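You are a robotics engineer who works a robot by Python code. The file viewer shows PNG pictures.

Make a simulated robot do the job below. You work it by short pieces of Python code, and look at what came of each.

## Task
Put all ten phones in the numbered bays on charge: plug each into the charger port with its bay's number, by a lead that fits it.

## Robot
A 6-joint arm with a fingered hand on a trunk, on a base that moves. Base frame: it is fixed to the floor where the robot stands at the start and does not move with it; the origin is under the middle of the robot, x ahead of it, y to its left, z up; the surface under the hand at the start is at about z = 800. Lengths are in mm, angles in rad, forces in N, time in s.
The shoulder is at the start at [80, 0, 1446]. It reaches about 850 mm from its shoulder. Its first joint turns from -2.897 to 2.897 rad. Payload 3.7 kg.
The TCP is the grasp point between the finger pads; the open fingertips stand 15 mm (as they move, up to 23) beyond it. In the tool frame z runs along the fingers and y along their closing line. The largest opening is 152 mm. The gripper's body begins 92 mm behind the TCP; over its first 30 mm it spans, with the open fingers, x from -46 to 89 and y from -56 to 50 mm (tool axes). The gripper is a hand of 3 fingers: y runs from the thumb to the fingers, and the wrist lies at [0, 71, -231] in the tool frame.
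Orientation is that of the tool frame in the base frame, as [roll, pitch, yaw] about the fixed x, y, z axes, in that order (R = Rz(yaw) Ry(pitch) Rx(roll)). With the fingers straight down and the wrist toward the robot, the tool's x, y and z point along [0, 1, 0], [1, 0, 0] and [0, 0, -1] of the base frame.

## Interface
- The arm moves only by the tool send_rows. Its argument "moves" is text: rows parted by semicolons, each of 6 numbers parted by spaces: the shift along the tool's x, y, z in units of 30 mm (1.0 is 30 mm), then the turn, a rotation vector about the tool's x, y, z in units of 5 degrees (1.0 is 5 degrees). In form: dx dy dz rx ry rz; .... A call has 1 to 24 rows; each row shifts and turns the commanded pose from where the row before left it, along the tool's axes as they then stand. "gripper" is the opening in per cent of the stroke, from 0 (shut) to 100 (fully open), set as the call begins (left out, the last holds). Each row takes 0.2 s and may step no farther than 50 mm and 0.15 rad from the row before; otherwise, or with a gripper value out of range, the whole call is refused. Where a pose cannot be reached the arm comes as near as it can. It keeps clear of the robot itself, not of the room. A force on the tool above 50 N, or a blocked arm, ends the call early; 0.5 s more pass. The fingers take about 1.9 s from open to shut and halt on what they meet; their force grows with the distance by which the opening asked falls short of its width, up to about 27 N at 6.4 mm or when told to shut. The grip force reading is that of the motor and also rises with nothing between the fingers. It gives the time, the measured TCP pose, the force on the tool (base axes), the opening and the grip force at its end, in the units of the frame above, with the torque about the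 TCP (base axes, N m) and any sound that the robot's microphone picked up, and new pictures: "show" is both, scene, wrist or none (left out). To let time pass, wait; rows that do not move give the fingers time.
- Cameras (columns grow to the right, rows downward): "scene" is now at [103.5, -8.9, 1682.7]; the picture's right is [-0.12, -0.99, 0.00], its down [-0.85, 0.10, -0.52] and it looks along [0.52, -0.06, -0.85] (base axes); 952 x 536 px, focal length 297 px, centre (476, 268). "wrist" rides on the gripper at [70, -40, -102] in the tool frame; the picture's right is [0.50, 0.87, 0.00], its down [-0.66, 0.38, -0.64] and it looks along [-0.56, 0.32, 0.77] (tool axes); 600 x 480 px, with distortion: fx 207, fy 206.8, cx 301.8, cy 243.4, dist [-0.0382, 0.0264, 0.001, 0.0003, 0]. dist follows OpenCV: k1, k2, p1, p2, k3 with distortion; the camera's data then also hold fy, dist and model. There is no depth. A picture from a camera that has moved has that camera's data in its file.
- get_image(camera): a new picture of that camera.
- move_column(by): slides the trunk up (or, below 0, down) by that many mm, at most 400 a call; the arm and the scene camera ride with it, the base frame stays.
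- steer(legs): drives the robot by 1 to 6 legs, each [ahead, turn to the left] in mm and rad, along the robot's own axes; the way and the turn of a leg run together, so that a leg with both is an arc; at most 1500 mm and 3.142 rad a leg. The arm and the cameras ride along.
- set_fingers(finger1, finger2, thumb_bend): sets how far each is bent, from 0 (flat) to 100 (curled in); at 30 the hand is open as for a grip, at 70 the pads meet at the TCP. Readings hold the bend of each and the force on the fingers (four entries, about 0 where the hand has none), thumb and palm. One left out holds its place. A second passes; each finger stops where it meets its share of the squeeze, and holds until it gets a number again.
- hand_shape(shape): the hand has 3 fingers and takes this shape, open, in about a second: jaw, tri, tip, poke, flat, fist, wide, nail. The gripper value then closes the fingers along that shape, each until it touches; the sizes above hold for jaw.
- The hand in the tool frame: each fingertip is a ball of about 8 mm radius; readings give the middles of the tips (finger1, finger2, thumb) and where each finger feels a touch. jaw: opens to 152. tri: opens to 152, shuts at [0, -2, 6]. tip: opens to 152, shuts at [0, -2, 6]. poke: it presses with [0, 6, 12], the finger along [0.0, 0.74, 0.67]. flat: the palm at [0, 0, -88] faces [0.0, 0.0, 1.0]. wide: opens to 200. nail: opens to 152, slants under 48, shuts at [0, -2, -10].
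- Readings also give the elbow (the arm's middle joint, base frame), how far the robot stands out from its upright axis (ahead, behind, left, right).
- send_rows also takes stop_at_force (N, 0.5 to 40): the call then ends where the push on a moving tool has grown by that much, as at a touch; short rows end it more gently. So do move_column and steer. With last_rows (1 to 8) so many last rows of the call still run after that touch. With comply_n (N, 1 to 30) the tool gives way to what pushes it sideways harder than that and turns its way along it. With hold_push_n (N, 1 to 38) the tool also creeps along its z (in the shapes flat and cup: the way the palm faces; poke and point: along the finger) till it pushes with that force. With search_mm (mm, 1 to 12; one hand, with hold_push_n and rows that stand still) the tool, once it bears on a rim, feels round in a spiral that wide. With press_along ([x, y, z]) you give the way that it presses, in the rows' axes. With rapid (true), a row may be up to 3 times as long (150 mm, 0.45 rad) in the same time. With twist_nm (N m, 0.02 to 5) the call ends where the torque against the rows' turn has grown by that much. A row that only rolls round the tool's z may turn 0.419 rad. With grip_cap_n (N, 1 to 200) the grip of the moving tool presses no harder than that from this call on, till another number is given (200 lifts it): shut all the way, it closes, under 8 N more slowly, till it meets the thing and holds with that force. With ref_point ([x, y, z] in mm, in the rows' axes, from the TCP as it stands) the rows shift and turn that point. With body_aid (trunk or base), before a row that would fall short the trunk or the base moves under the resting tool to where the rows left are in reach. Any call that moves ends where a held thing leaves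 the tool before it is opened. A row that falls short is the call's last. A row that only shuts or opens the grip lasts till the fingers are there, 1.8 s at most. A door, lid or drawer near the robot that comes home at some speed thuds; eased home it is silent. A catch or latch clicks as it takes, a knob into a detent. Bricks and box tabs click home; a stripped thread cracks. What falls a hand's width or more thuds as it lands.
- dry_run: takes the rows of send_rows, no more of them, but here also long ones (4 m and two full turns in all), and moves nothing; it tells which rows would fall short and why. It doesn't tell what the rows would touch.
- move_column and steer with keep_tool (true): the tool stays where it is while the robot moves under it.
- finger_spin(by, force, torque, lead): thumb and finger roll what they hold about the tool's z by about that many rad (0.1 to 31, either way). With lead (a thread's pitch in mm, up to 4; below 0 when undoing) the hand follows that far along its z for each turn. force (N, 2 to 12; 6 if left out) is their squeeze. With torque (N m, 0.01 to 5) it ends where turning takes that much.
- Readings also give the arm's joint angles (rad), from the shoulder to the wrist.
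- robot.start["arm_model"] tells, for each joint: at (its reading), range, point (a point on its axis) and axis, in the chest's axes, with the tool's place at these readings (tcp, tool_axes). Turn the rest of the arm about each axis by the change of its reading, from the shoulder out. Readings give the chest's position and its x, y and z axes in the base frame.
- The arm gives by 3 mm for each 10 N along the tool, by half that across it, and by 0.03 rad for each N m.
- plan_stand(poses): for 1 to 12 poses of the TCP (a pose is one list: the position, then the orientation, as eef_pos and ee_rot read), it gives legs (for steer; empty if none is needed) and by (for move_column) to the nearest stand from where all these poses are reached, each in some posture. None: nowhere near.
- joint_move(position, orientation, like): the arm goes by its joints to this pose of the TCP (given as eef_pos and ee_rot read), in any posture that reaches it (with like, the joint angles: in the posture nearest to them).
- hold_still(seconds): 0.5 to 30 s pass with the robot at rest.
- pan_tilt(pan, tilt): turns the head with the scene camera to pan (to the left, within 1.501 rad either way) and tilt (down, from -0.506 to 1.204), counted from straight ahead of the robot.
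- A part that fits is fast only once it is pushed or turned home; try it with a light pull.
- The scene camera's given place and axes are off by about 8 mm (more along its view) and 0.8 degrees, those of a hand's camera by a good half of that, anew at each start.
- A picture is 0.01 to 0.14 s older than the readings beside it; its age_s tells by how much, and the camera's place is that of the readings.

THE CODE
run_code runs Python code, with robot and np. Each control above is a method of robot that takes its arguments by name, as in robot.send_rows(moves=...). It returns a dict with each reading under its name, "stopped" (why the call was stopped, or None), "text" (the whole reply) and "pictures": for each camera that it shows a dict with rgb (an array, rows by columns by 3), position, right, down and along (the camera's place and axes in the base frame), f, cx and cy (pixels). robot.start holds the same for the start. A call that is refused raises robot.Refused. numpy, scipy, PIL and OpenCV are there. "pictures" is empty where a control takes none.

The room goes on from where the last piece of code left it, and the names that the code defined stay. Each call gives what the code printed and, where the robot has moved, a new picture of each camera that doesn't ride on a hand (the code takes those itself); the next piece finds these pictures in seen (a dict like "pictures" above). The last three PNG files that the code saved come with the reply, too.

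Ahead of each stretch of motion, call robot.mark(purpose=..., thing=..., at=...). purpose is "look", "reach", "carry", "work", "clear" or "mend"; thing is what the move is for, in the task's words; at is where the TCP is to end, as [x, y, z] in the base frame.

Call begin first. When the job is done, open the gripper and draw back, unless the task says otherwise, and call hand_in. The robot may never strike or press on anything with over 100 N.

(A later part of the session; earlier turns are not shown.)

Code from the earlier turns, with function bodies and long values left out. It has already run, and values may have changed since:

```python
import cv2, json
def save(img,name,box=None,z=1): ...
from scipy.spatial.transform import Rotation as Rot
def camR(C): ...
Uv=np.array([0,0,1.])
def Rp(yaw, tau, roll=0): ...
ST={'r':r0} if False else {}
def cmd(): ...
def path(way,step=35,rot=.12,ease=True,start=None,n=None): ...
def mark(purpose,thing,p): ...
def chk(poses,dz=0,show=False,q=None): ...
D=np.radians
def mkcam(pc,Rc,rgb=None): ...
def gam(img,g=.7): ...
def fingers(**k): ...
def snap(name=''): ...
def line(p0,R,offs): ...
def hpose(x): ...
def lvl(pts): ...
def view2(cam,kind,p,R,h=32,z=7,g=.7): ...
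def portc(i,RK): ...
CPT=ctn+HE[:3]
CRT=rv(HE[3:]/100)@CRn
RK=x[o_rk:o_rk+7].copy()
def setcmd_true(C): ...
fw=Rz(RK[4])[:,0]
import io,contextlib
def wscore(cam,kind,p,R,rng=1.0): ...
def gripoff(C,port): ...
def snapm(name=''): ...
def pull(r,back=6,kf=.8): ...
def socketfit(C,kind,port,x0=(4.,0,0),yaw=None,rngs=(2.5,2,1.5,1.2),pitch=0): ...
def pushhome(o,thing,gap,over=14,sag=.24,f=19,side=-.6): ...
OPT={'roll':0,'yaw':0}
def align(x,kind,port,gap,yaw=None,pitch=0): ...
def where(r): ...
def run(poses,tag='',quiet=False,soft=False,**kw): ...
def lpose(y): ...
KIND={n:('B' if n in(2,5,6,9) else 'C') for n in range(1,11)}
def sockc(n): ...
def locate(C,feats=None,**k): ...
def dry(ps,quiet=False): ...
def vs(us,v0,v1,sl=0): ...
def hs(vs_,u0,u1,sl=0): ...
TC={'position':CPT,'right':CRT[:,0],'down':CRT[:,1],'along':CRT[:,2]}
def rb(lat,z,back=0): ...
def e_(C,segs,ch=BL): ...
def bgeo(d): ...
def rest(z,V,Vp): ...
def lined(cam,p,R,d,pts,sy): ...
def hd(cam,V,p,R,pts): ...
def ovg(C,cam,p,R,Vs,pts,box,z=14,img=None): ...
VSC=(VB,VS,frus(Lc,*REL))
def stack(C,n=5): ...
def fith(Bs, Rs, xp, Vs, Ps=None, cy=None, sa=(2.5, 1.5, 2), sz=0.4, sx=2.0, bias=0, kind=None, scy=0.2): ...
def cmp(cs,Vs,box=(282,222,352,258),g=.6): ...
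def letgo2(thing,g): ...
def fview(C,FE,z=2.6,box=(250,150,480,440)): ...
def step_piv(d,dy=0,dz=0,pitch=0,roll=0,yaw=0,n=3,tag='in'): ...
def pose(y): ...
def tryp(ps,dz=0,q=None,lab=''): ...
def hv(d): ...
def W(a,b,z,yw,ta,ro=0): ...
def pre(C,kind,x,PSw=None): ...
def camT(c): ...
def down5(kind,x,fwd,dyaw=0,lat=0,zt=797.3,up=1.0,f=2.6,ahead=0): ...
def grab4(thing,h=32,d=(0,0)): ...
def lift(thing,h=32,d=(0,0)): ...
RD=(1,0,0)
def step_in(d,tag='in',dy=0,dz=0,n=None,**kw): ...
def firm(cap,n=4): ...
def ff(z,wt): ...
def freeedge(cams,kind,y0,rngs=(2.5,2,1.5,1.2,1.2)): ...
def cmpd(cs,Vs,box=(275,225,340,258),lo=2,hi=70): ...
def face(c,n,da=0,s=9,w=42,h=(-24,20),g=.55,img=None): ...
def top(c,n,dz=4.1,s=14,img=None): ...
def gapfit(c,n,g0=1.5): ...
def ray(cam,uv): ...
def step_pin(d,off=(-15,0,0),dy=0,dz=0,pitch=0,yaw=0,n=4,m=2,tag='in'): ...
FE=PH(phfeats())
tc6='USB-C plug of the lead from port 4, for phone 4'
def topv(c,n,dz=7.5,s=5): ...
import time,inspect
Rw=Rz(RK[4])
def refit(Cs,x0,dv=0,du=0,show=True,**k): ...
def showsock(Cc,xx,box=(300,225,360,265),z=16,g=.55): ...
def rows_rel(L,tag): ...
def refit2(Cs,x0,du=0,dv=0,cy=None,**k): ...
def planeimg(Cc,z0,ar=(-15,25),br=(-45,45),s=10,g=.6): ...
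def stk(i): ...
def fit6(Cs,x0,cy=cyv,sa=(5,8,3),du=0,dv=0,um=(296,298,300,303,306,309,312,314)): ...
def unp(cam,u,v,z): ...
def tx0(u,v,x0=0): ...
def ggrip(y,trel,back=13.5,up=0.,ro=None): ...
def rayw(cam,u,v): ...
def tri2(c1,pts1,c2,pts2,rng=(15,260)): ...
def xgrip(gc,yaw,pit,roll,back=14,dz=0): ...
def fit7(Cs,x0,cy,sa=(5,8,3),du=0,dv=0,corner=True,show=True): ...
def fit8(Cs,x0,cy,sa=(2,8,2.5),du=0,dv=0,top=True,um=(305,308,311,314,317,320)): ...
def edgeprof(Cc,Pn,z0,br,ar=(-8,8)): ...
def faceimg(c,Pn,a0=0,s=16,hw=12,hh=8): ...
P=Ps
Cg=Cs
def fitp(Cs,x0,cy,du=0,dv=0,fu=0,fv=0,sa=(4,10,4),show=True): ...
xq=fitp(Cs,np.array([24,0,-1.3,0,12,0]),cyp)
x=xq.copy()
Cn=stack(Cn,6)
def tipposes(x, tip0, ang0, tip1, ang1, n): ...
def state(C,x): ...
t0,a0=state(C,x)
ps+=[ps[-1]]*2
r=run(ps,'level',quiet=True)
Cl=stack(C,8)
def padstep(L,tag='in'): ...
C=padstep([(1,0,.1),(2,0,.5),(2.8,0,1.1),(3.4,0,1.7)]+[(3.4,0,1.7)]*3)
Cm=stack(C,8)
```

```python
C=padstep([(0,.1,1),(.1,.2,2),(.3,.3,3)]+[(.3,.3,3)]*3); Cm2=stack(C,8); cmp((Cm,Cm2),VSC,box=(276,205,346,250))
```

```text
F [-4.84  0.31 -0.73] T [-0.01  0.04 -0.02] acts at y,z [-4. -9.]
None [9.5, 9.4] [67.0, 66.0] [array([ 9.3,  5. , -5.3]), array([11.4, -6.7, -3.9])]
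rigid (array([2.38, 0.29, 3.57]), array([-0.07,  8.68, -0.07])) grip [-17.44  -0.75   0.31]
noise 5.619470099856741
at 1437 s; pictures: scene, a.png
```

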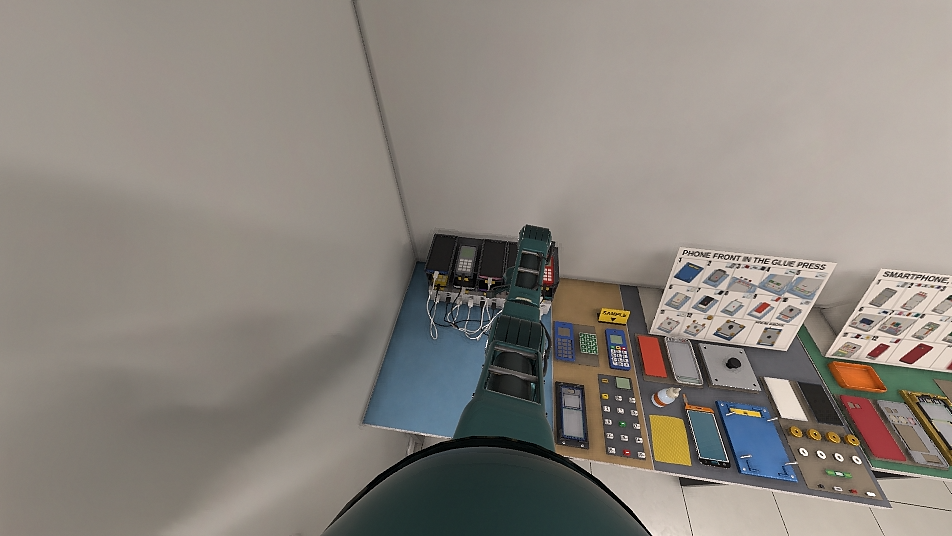

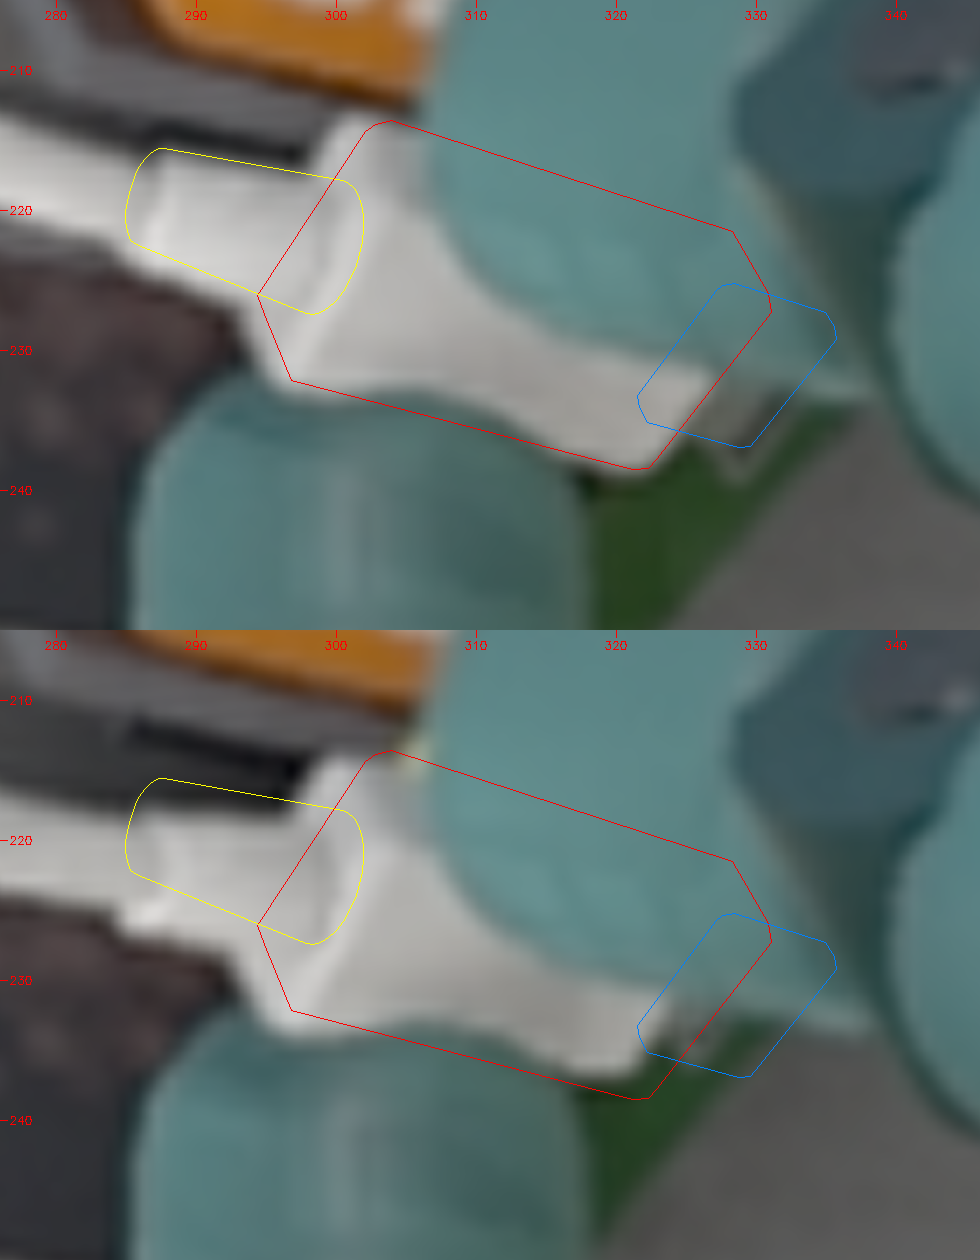

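```python
Cm2=stack(C,10); cyp=np.mean(lvl(ST['r']['touch'][:2]),0); cyp[1]=-.6
def fitq(Cs,x0,cy,du=0,dv=0,fu=0,fv=0,sa=(3,10,4)):
    Bs=np.r_[e_(Cs,vs([301+du],211+dv,218+dv),(0,0,1)),e_(Cs,hs([215.7+dv,217.2+dv],294+du,302+du),RD),e_(Cs,hs([229.5+dv,231.5+dv],289+du,297+du),RD),e_(Cs,vs([317+fu,318.5+fu,320+fu],240+fv,233.5+fv),RD),e_(Cs,hs([235+fv],325.5+fu,319+fu),RD)]
    Rs=np.r_[e_(Cs,vs([288+du,291+du,294+du,296+du],215+dv,222+dv),RD),e_(Cs,vs([287+du,289+du,291+du],230.5+dv,224+dv),RD)]
    y=fith(Bs,Rs,x0,VSC,cy=cy,sa=sa,bias=.4,sx=3,sz=2,scy=.3); print(state(Cs,y))
    save(ovg(Cs,TC,*hpose(y),VSC,np.r_[Bs,Rs],(276,205,346,250),img=gam(Cs['rgb'],.7)),'a.png'); return y
xq2=fitq(Cm2,np.array([23,-.5,-3.8,-1,4,-2.8]),cyp); print('contact in plug frame',lpose(xq2)[1].T@(cyp-xq2[:3]))
save(showsock(Cm2,xq2,box=(305,220,345,248),z=24),'b.png')
```

```text
noise 2.417916886147629
[23.32 -0.32 -3.91  1.9   6.73 -5.25  0.27] tip [29.57 -0.11 -3.17] [0.47 0.46 0.63] was [29.28 -0.61 -3.36] [-0.2  0.1  0.2 -0.2 -0.2  0.1  0.1 -0.  -0.1 -0.1  0.  -0.   0.1 -0.   0.1 -0.1] [-0.1  0.3  0.4  1.   0.3 -0.6 -0.8]
(array([1.82, 0.43, 0.34]), array([ 3.09,  2.55, -2.38]))
contact in plug frame [-12.96   0.08   0.84]
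at 1437 s; pictures: a.png, b.png
```

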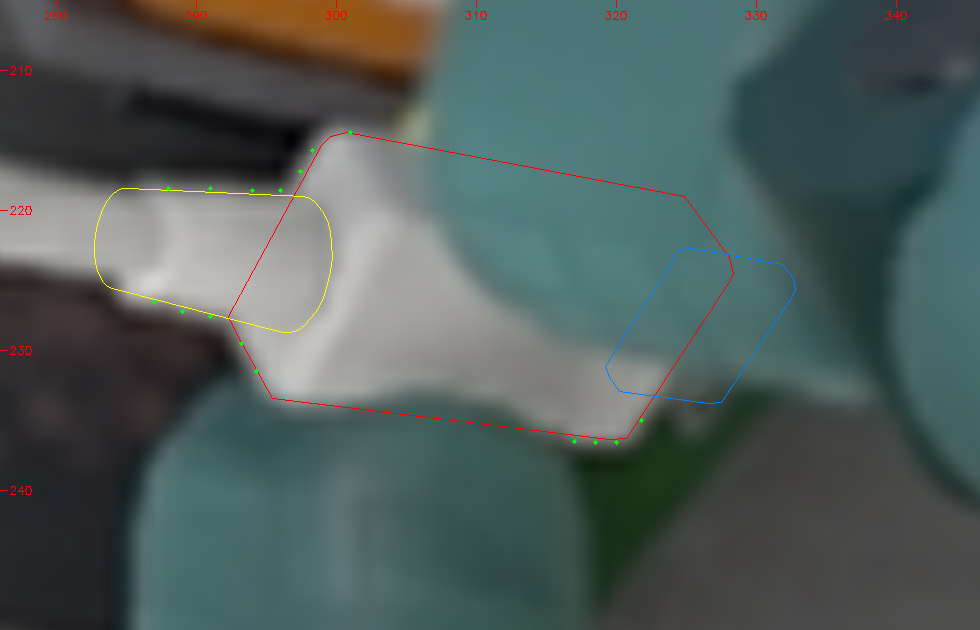

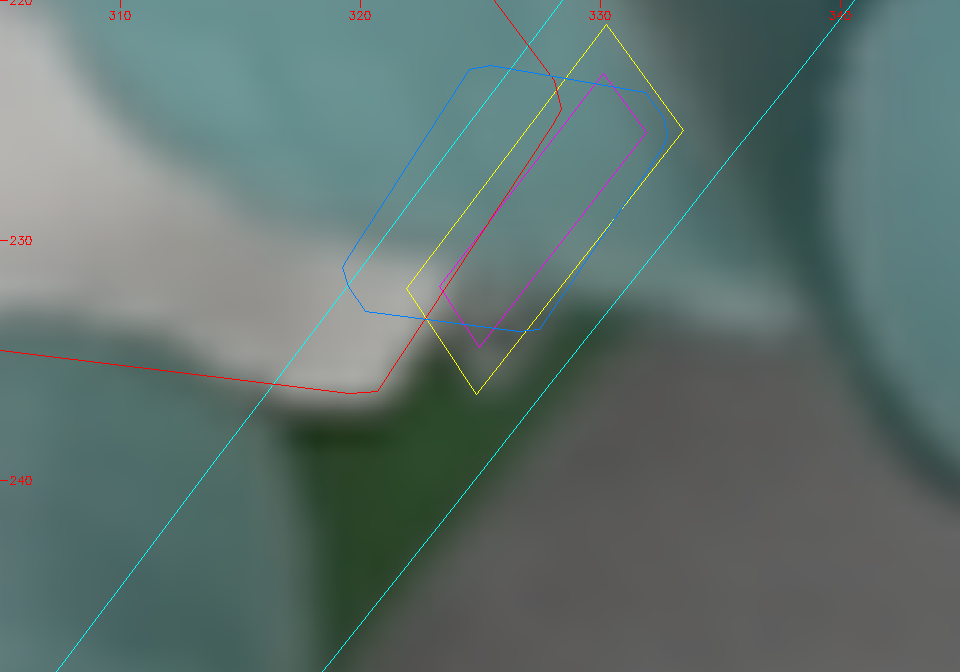

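```python
p,R=cmd(); print(chk([(p+Rw@[13,.6,2],R)])[:2]); o=np.array([0,-.6,-.3]); g0=gripoff(C,P)
r=pushhome(o,tc6,4.2,over=8.5,sag=.17,f=11,side=0)
C=snapm('pads'); locate(C,FE,quiet=True); print('grip',gripoff(C,P) if r.get('touch') else None,'was',g0); Cm3=stack(C,8); x=xq2.copy(); cmp((Cm2,Cm3),VSC,box=(276,205,346,250))
```

```text
(np.float64(0.189), np.float64(0.0))
{'heard': 'snap'}
push t 1438.5 stop None p [727.19 345.8  983.4 ] err [-7.82 -0.68 -1.96] rerr [-0.11  0.69 -0.19] F [-11.35   0.68  -0.3 ] ff [12.1, 11.7, 0.0, 0.0, 0.0, 0.1] zc 1476.0
heard snap [-11.35   0.68  -0.3 ] [array([10.3,  5.3, -4.8]), array([10.5, -6.7, -4.1])]
grip [-10.67  -0.09   2.17] was [-17.44  -0.75   0.31]
noise 3.82237324059179
at 1439 s; pictures: scene, a.png
```

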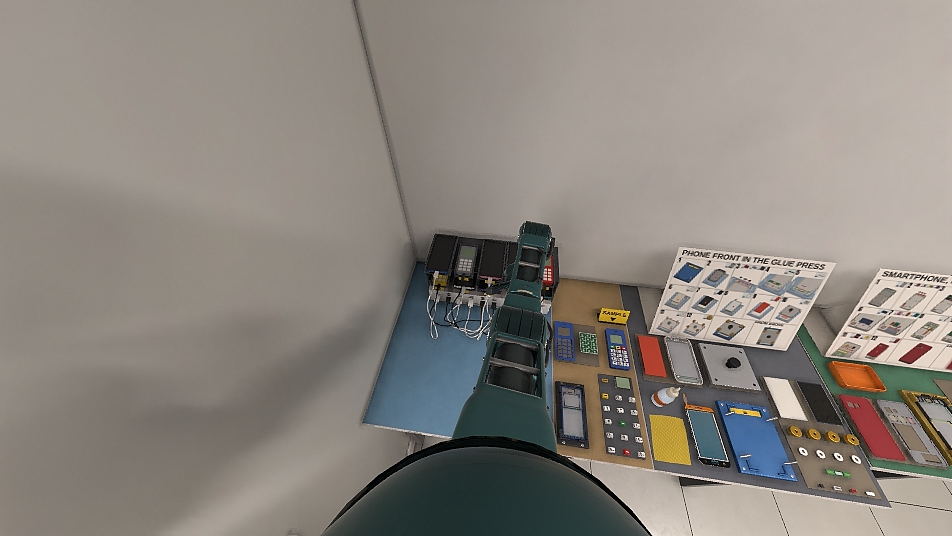

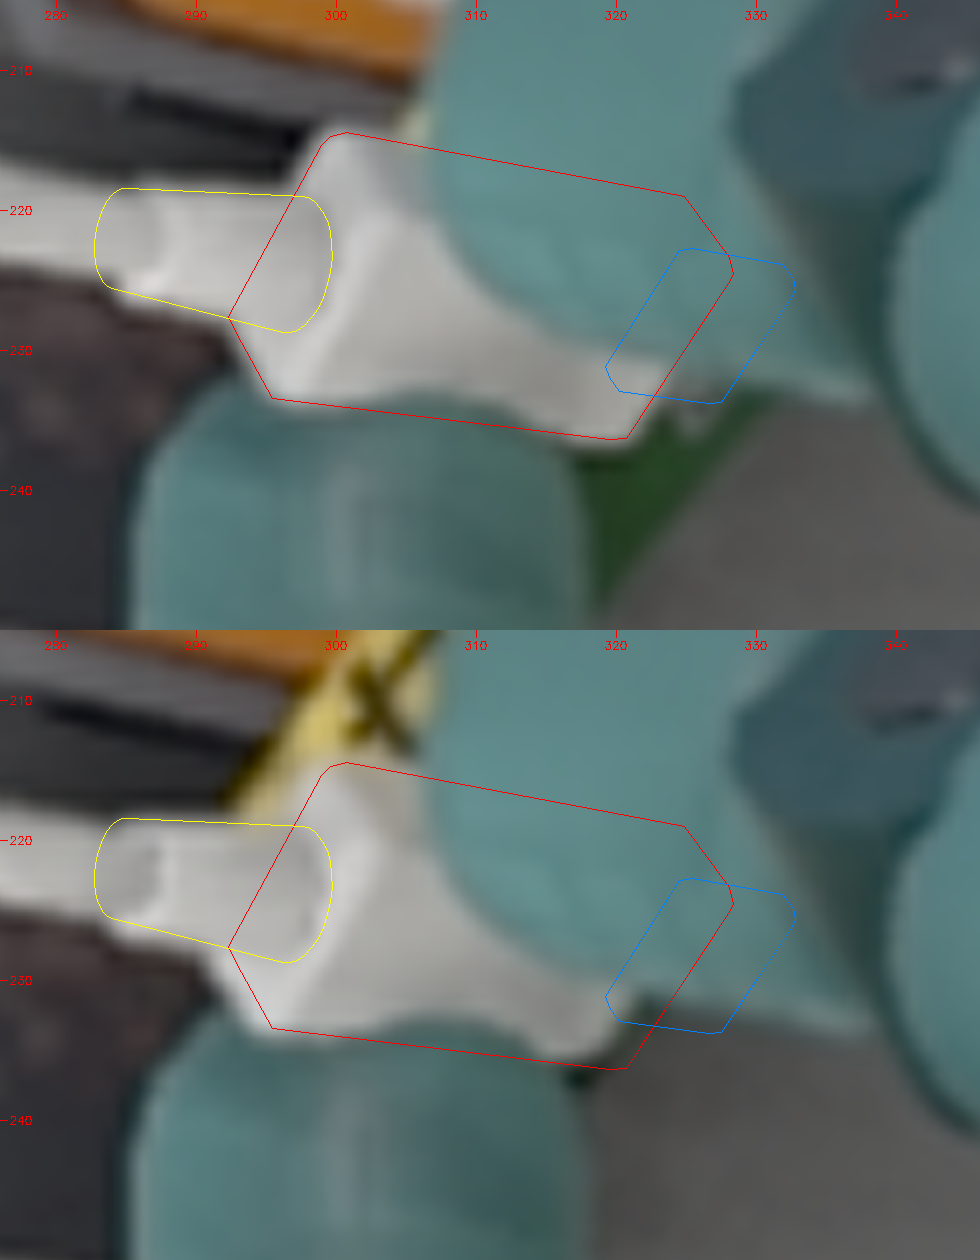

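```python
r=pull(ST['r'],4.5,kf=.72); C=snapm('pull'); locate(C,FE,quiet=True); print('grip',gripoff(C,P) if r.get('touch') else None,r['finger forces'][:2]); Cm4=stack(C,6); cmp((Cm3,Cm4),VSC,box=(276,205,346,250))
```

```text
pull t 1439.6 stop None p [724.14 346.77 983.8 ] err [ 1.8  -0.18  0.29] rerr [-0.04 -0.05 -0.05] F [ 1.1   0.28 -1.  ] ff [7.8, 8.0, 0.1, 0.0, 0.0, 0.0] zc 1476.1
pull force [ 0.73 -0.16 -0.71] None
grip [-14.26  -0.17   2.83] [7.8, 8.0]
noise 2.084211065712749
at 1440 s; pictures: scene, a.png
```

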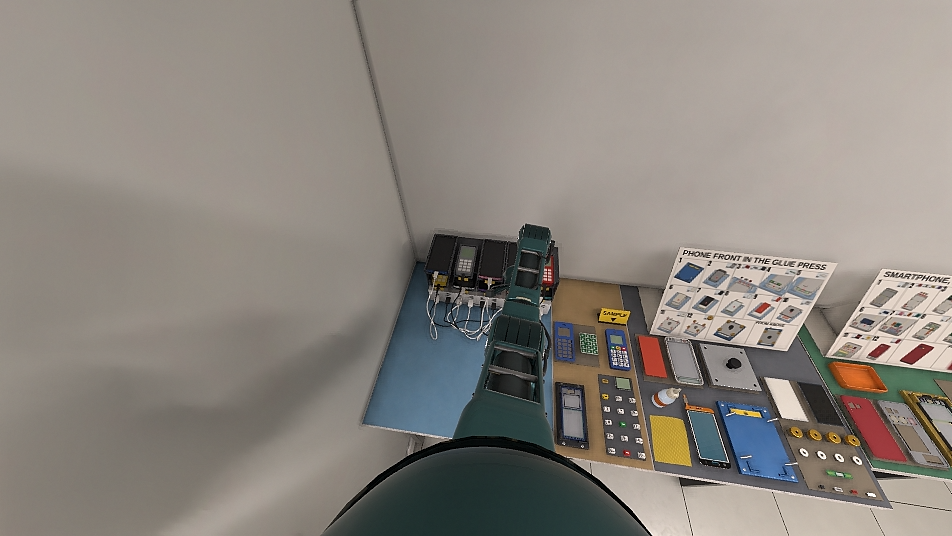

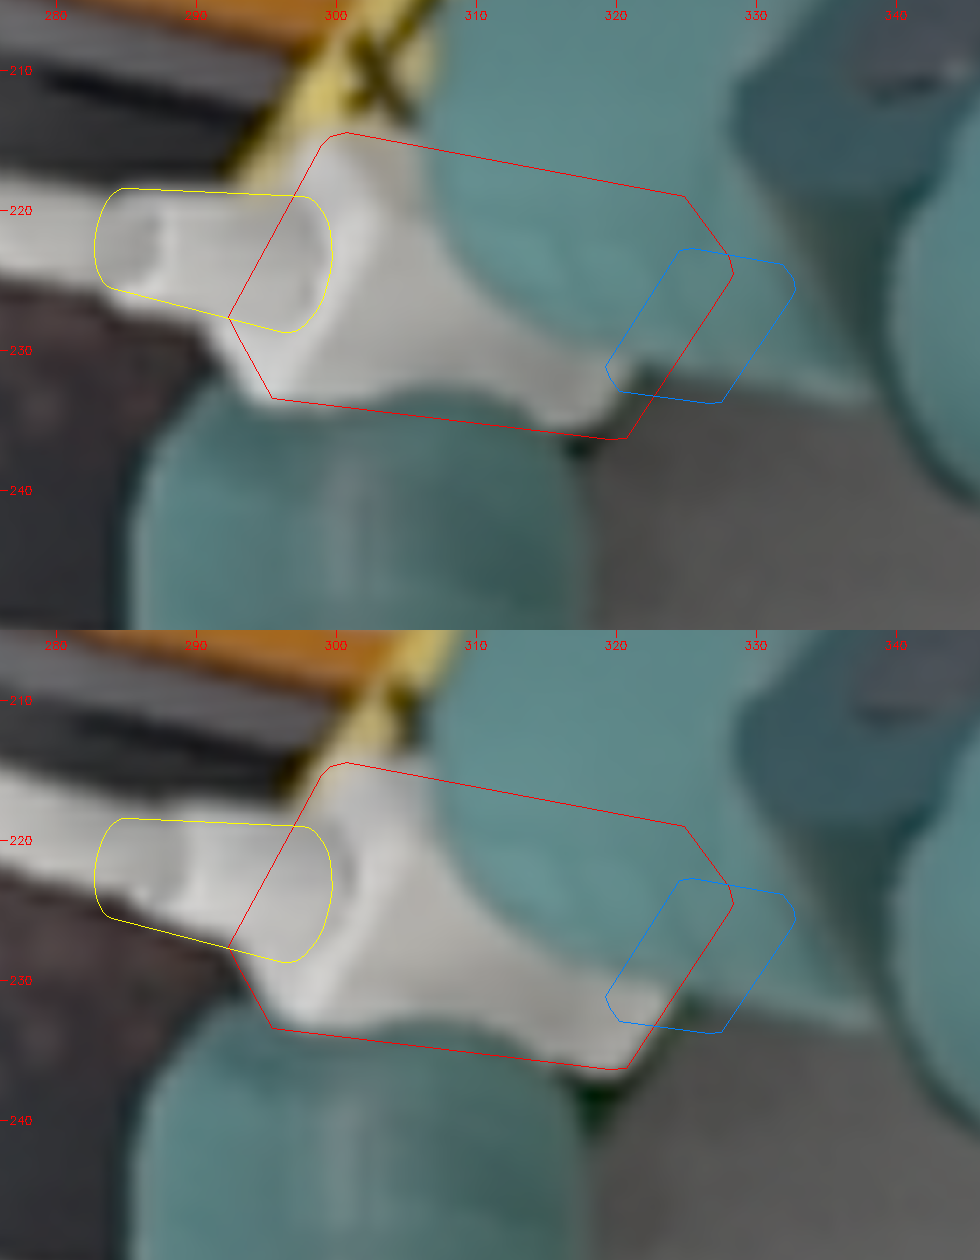

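```python
mark('work','light pull on the plug',cmd()[0]+Rw@[-3.5,0,-2.2])
C=padstep([(-.5,0,-1.2),(-1.5,0,-2.2),(-3.5,0,-2.2)]+[(-3.5,0,-2.2)]*3,'pull'); Cm5=stack(C,6); cmp((Cm4,Cm5),VSC,box=(276,205,346,250))
```

```text
F [ 4.64 -0.58  0.39] T [-0.   -0.04  0.01] acts at y,z [10. 36.]
None [6.7, 7.1] [67.0, 66.0] [array([ 9.5,  5.1, -5.1]), array([10.8, -6.5, -4.4])]
rigid (array([ 3.83,  1.4 , -0.07]), array([ 3.09,  3.13, -2.46])) grip [-15.59   0.38  -0.42]
noise 2.23990186355614
at 1441 s; pictures: scene, a.png
```

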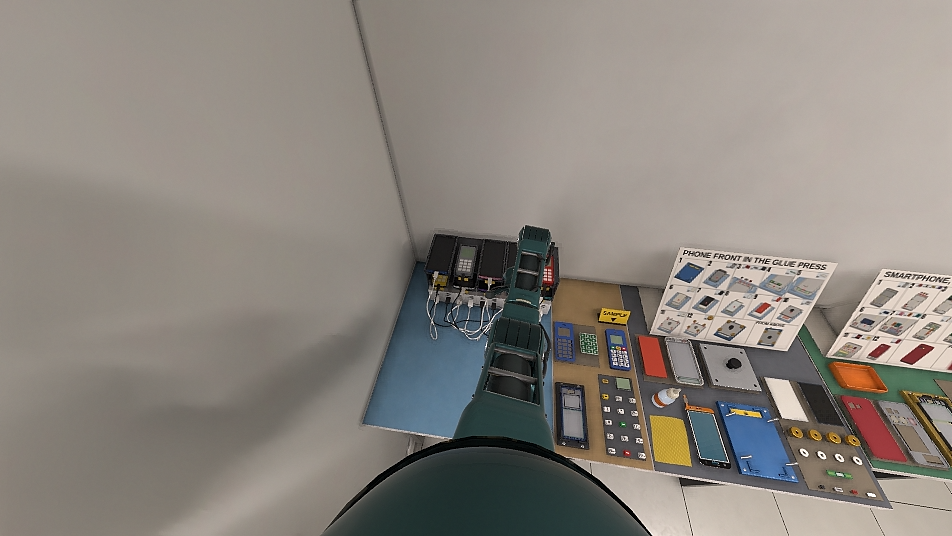

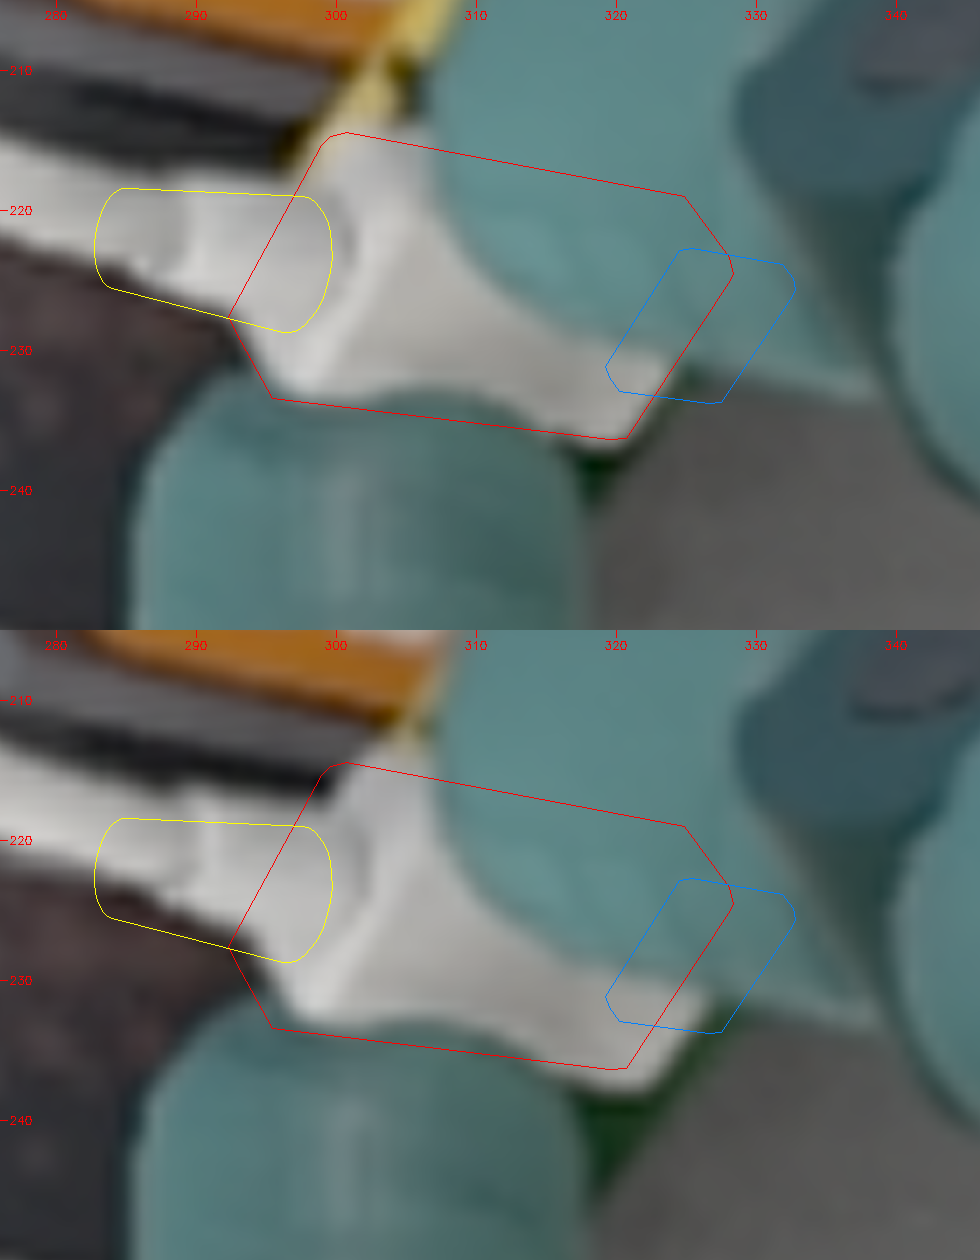

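```python
p,R=cmd(); ps=path([(p-fw*2+Uv*12,R),(p-fw*16+Uv*30,Rp(RK[4],D(44)))],step=12,rot=.1); print(chk(ps)[:2]); assert dry(ps)
mark('clear',tc6,ps[-1][0]); fingers(finger1=62.7,finger2=62.7); r=run(ps,'clear')
C=snap('after4'); locate(C,FE); Cs=stack(C,6); cc=dict(C); cc['cam']=mkcam(C['cam']['position'],camR(C['cam']),Cs['rgb'].astype(np.uint8))
for g in(0.3,1.5): y,PS=socketfit(cc,'C',P,(g,0,1))
save(np.hstack([view2(cc['cam'],'C',*PS,h=36,z=10),cv2.resize(gam(C['rgb'],.8),(900,720),interpolation=cv2.INTER_CUBIC)]),'a.png')
```

```text
(np.float64(0.067), np.float64(0.0))
dry: ok
fingers None [62.0, 62.0, 100.0] [(23.5, 7.5), (23.2, 7.0), (-29.6, -40.2)] [0.1, 0.1, 0.0, 0.0, 0.1, 0.1]
clear t 1444.0 stop None p [ 702.6  348.  1009.5] err [-0.24  0.86 -1.81] rerr [-0.   -0.09 -0.18] F [-0.43  0.59  0.2 ] ff [0.1, 0.0, 0.1, 0.0, 0.0, 0.0] zc 1476.3
locate2 [ 0.59  0.44  0.67  0.08  0.1  -0.01] sd [0.18 0.1  0.13] med 0.3 [('L3', 28), ('L4', 23), ('L8', 16), ('L9', 22), ('L10', 21), ('D6', 51), ('D7', 33), ('D8', 46), ('D9', 27), ('D10', 17)]
noise 1.8692013300506611
in socket: gap,yaw,pitch,dy,dz,roll [ 0.46 -0.76  4.74  0.21 -0.01 -3.86] rms 0.42 96
in socket: gap,yaw,pitch,dy,dz,roll [ 0.48 -0.79  4.7   0.21 -0.01 -3.85] rms 0.43 96
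at 1444 s; pictures: scene, a.png
```

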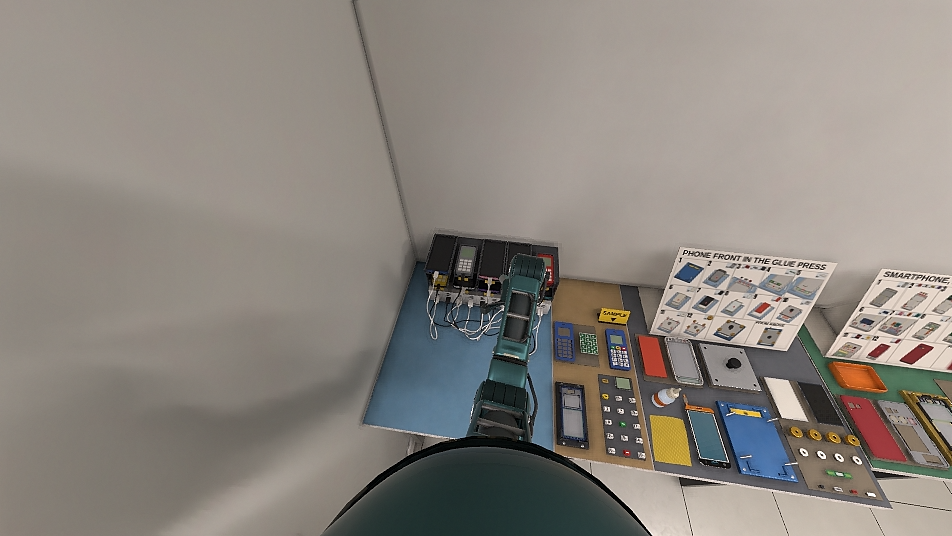

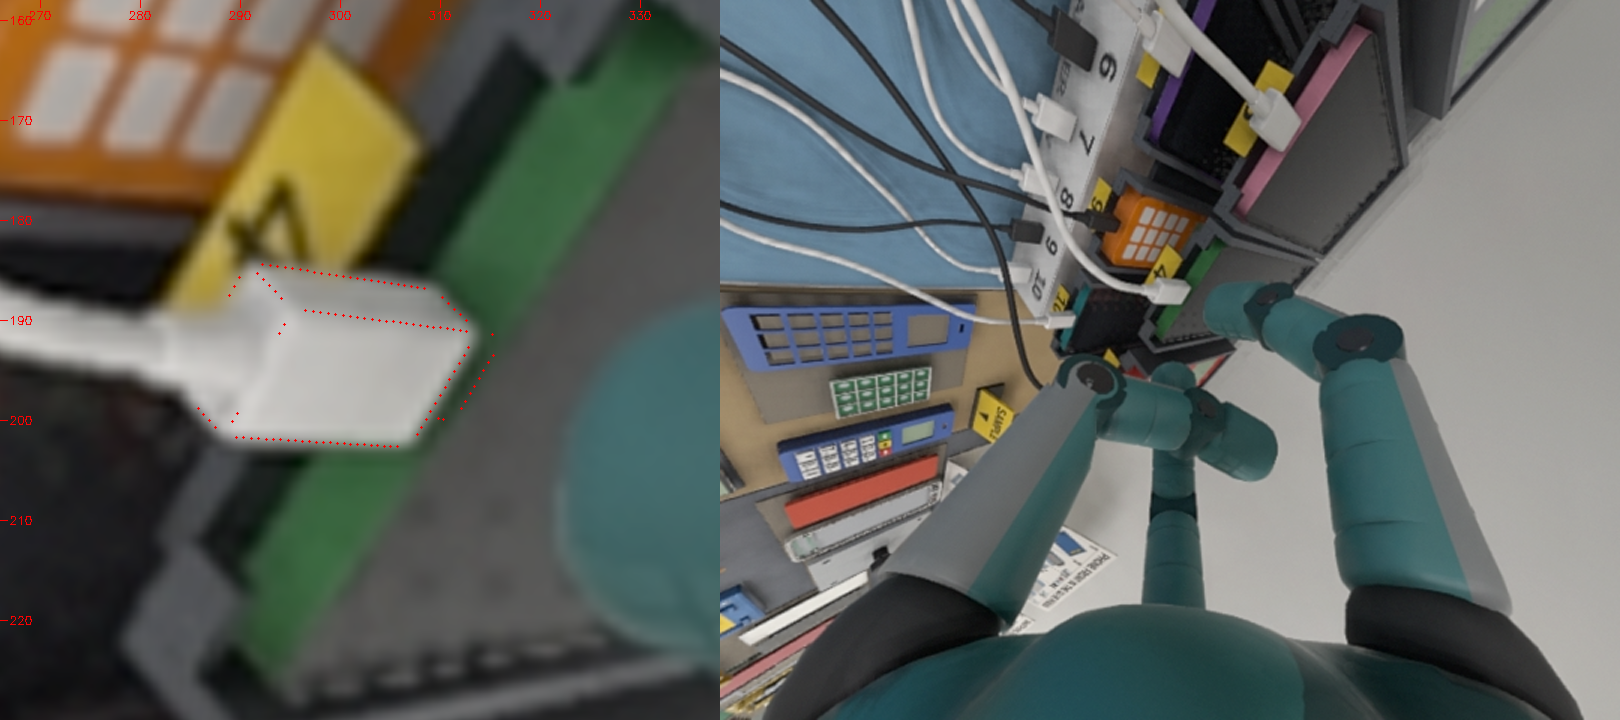

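```python
print(KIND); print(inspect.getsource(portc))
def checkall(cc,phones,ports,z=7,h=22):
    ims=[]
    for nm,kd,Pn,g in [(f'ph{n}',KIND[n],sockc(n),.5 if KIND[n]=='C' else 1.3) for n in phones]+[(f'port{n}','A',portc(n),.5) for n in ports]:
        try:
            with contextlib.redirect_stdout(io.StringIO()): y,PS=socketfit(cc,kd,Pn,(g,0,1),rngs=(1.8,1.4,1.2))
            print(nm,y.round(1),round(wscore(cc['cam'],kd,*PS),1)); im=view2(cc['cam'],kd,Pn-Rw[:,0]*g,Rw,h=h,z=z); im=cv2.resize(im,(2*h*z,2*h*z)); cv2.putText(im,nm,(5,2*h*z-8),0,.7,(255,255,0),2); ims.append(im)
        except Exception as e: print(nm,'--',e)
    while len(ims)%5: ims.append(ims[0]*0)
    save(np.vstack([np.hstack(ims[k:k+5]) for k in range(0,len(ims),5)]),'a.png')
checkall(cc,(3,4,8,9,10),(6,7,8,9,10),z=8,h=24)
for yw,a_,b_ in((35,520,400),(38,540,430)):
    ps=path([W(640,352,1020,4,52),W(a_,b_,1010,yw,62)],step=32,rot=.11); print(len(ps),chk(ps)[:2],(ps[-1][0]+ps[-1][1]@CPT).round(0),(ps[-1][1]@CRT)[:,2].round(2))
```

```text
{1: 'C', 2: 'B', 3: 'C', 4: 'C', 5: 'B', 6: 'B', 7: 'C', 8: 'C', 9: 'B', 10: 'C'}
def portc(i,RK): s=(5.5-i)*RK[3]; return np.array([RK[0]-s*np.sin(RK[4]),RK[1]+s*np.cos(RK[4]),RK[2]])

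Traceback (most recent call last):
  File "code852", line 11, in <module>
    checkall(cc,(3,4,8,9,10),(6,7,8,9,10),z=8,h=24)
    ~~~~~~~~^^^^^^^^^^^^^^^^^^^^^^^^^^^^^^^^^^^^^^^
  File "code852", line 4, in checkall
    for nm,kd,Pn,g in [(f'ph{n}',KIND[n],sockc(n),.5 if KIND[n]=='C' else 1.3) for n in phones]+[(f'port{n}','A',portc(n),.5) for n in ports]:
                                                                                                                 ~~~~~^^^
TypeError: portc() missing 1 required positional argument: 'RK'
at 1444 s; pictures: none, as the robot has not moved
```

```python
def checkall(cc,phones,ports,z=7,h=22,fn='a.png'):
    ims=[]
    for nm,kd,Pn,g in [(f'ph{n}',KIND[n],sockc(n),.5 if KIND[n]=='C' else 1.3) for n in phones]+[(f'port{n}','A',portc(n,RK),.5) for n in ports]:
        try:
            with contextlib.redirect_stdout(io.StringIO()): y,PS=socketfit(cc,kd,Pn,(g,0,1),rngs=(1.8,1.4,1.2))
            print(nm,y.round(1),round(wscore(cc['cam'],kd,*PS),1)); im=view2(cc['cam'],kd,Pn-Rw[:,0]*g,Rw,h=h,z=z); im=cv2.resize(im,(2*h*z,2*h*z)); cv2.putText(im,nm,(5,2*h*z-8),0,.7,(255,255,0),2); ims.append(im)
        except Exception as e: print(nm,'--',e)
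    while len(ims)%5: ims.append(ims[0]*0)
    save(np.vstack([np.hstack(ims[k:k+5]) for k in range(0,len(ims),5)]),fn)
checkall(cc,(3,4,8,9,10),(6,7,8,9,10),z=8,h=24)
for yw,a_,b_ in((35,520,400),(38,540,430)):
    ps=path([W(640,352,1020,4,52),W(a_,b_,1010,yw,62)],step=32,rot=.11); print(len(ps),chk(ps)[:2],(ps[-1][0]+ps[-1][1]@CPT).round(0),(ps[-1][1]@CRT)[:,2].round(2))
```

```text
ph3 [ 0.8 -0.2  1.1 -0.3  0.1 -3.2] 74.2
ph4 [ 0.5 -1.   4.1  0.2 -0.  -3.7] 79.8
ph8 [ 0.8 -0.7 -0.1  0.2  0.   4.5] 60.6
ph9 [ 1.6  0.1 -3.8 -0.2  0.1  5. ] 73.8
ph10 [ 1.  -1.7 -3.  -0.2  0.1 -3. ] 89.2
port6 [ 0.   1.3  4.1  0.  -0.   1.6] 118.8
port7 [ 1.  -4.2 -0.2 -0.2  0.  -3.9] 105.3
port8 [ 1.2 -1.8 -1.9 -0.1  0.   0. ] 89.1
port9 [ 0.2  0.2  0.8 -0.1 -0.  -1.6] 96.5
port10 [ 1.8 -5.  -6.1  0.1 -0.  -2.5] 97.8
9 (np.float64(0.176), np.float64(0.0)) [ 396.  393. 1025.] [ 1.    0.01 -0.07]
10 (np.float64(0.175), np.float64(0.0)) [ 416.  416. 1025.] [ 1.    0.06 -0.07]
at 1444 s; pictures: a.png
```

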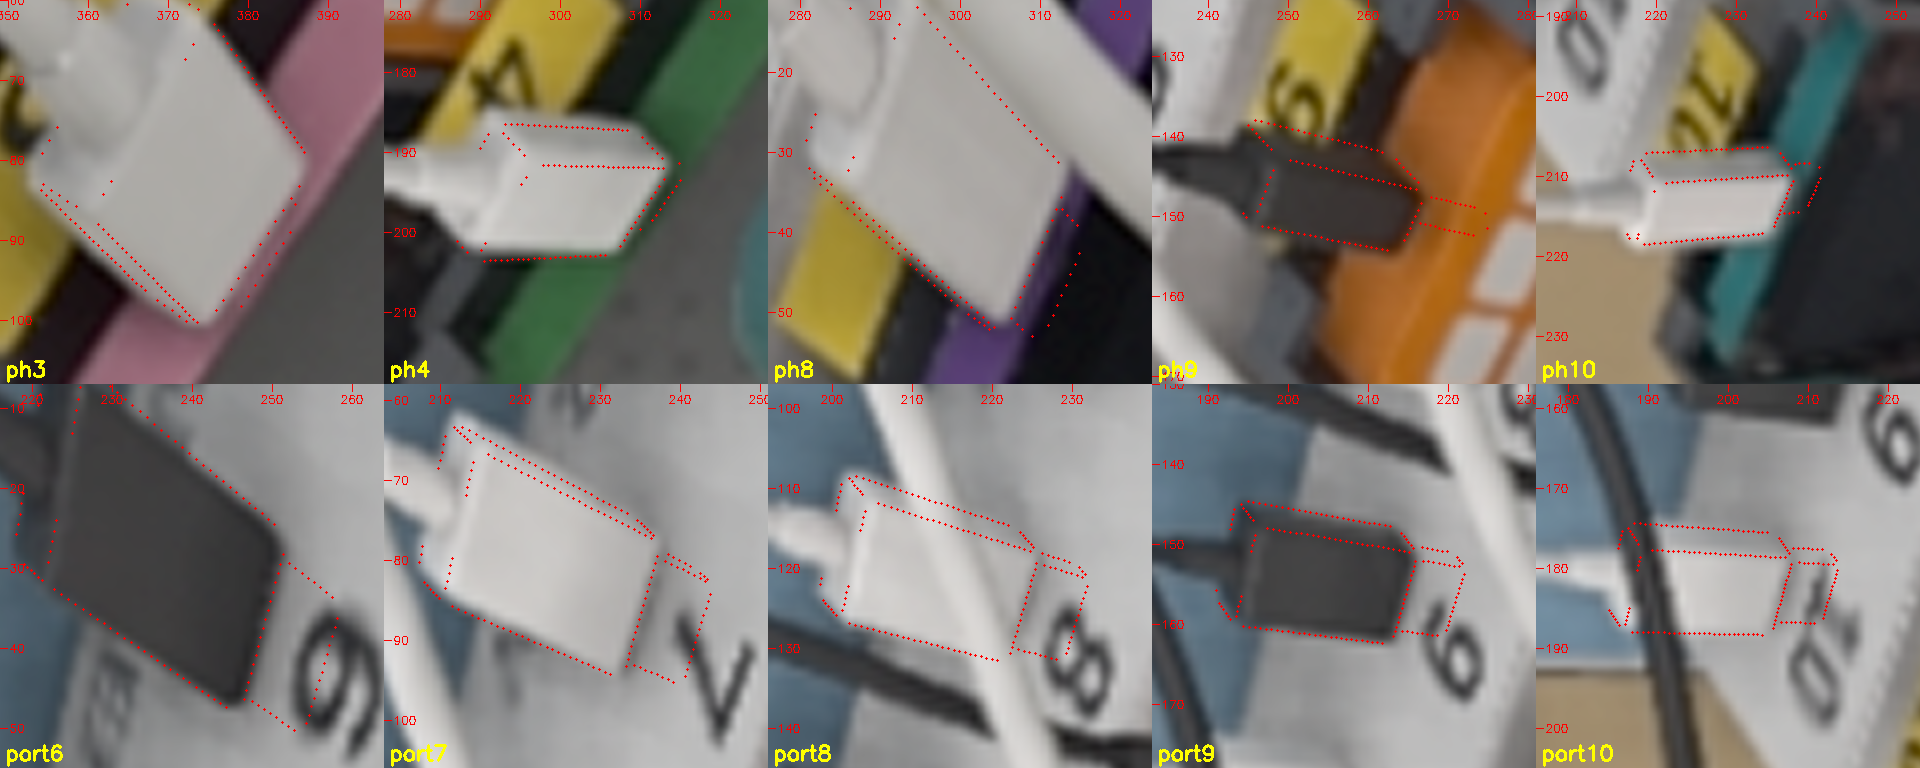

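```python
ps=path([W(645,353,1024,3,50),W(525,420,1022,35,56)],step=28,rot=.1); print(len(ps),chk(ps)[:2]); assert dry(ps)
mark('clear','hand, after the last plug',ps[-1][0]); r=run(ps,'draw back',gripper=100,grip_cap_n=200); print(r['gripper_width'],r['bend'])
C=snap('final'); Cs=stack(C,10); save(gam(Cs['rgb'],.8),'b.png',z=3)
S=np.mean([robot.get_image(camera='scene')['pictures']['scene']['rgb'].astype(float) for i in range(6)],0).astype(np.uint8); save(S[220:360,410:580],'a.png',z=8)
```

```text
10 (np.float64(0.16), np.float64(0.0))
dry: ok
draw back t 1446.5 stop None p [ 524.01  420.43 1021.  ] err [-0.99  0.43 -1.  ] rerr [-0.18 -0.14  0.12] F [ 0.12  0.16 -1.1 ] ff [0.1, 0.0, 0.1, 0.0, 0.0, 0.0] zc 1476.3
151.0 [30.0, 30.0, 30.0]
noise 2.638814093724584
at 1446 s; pictures: scene, b.png, a.png
```

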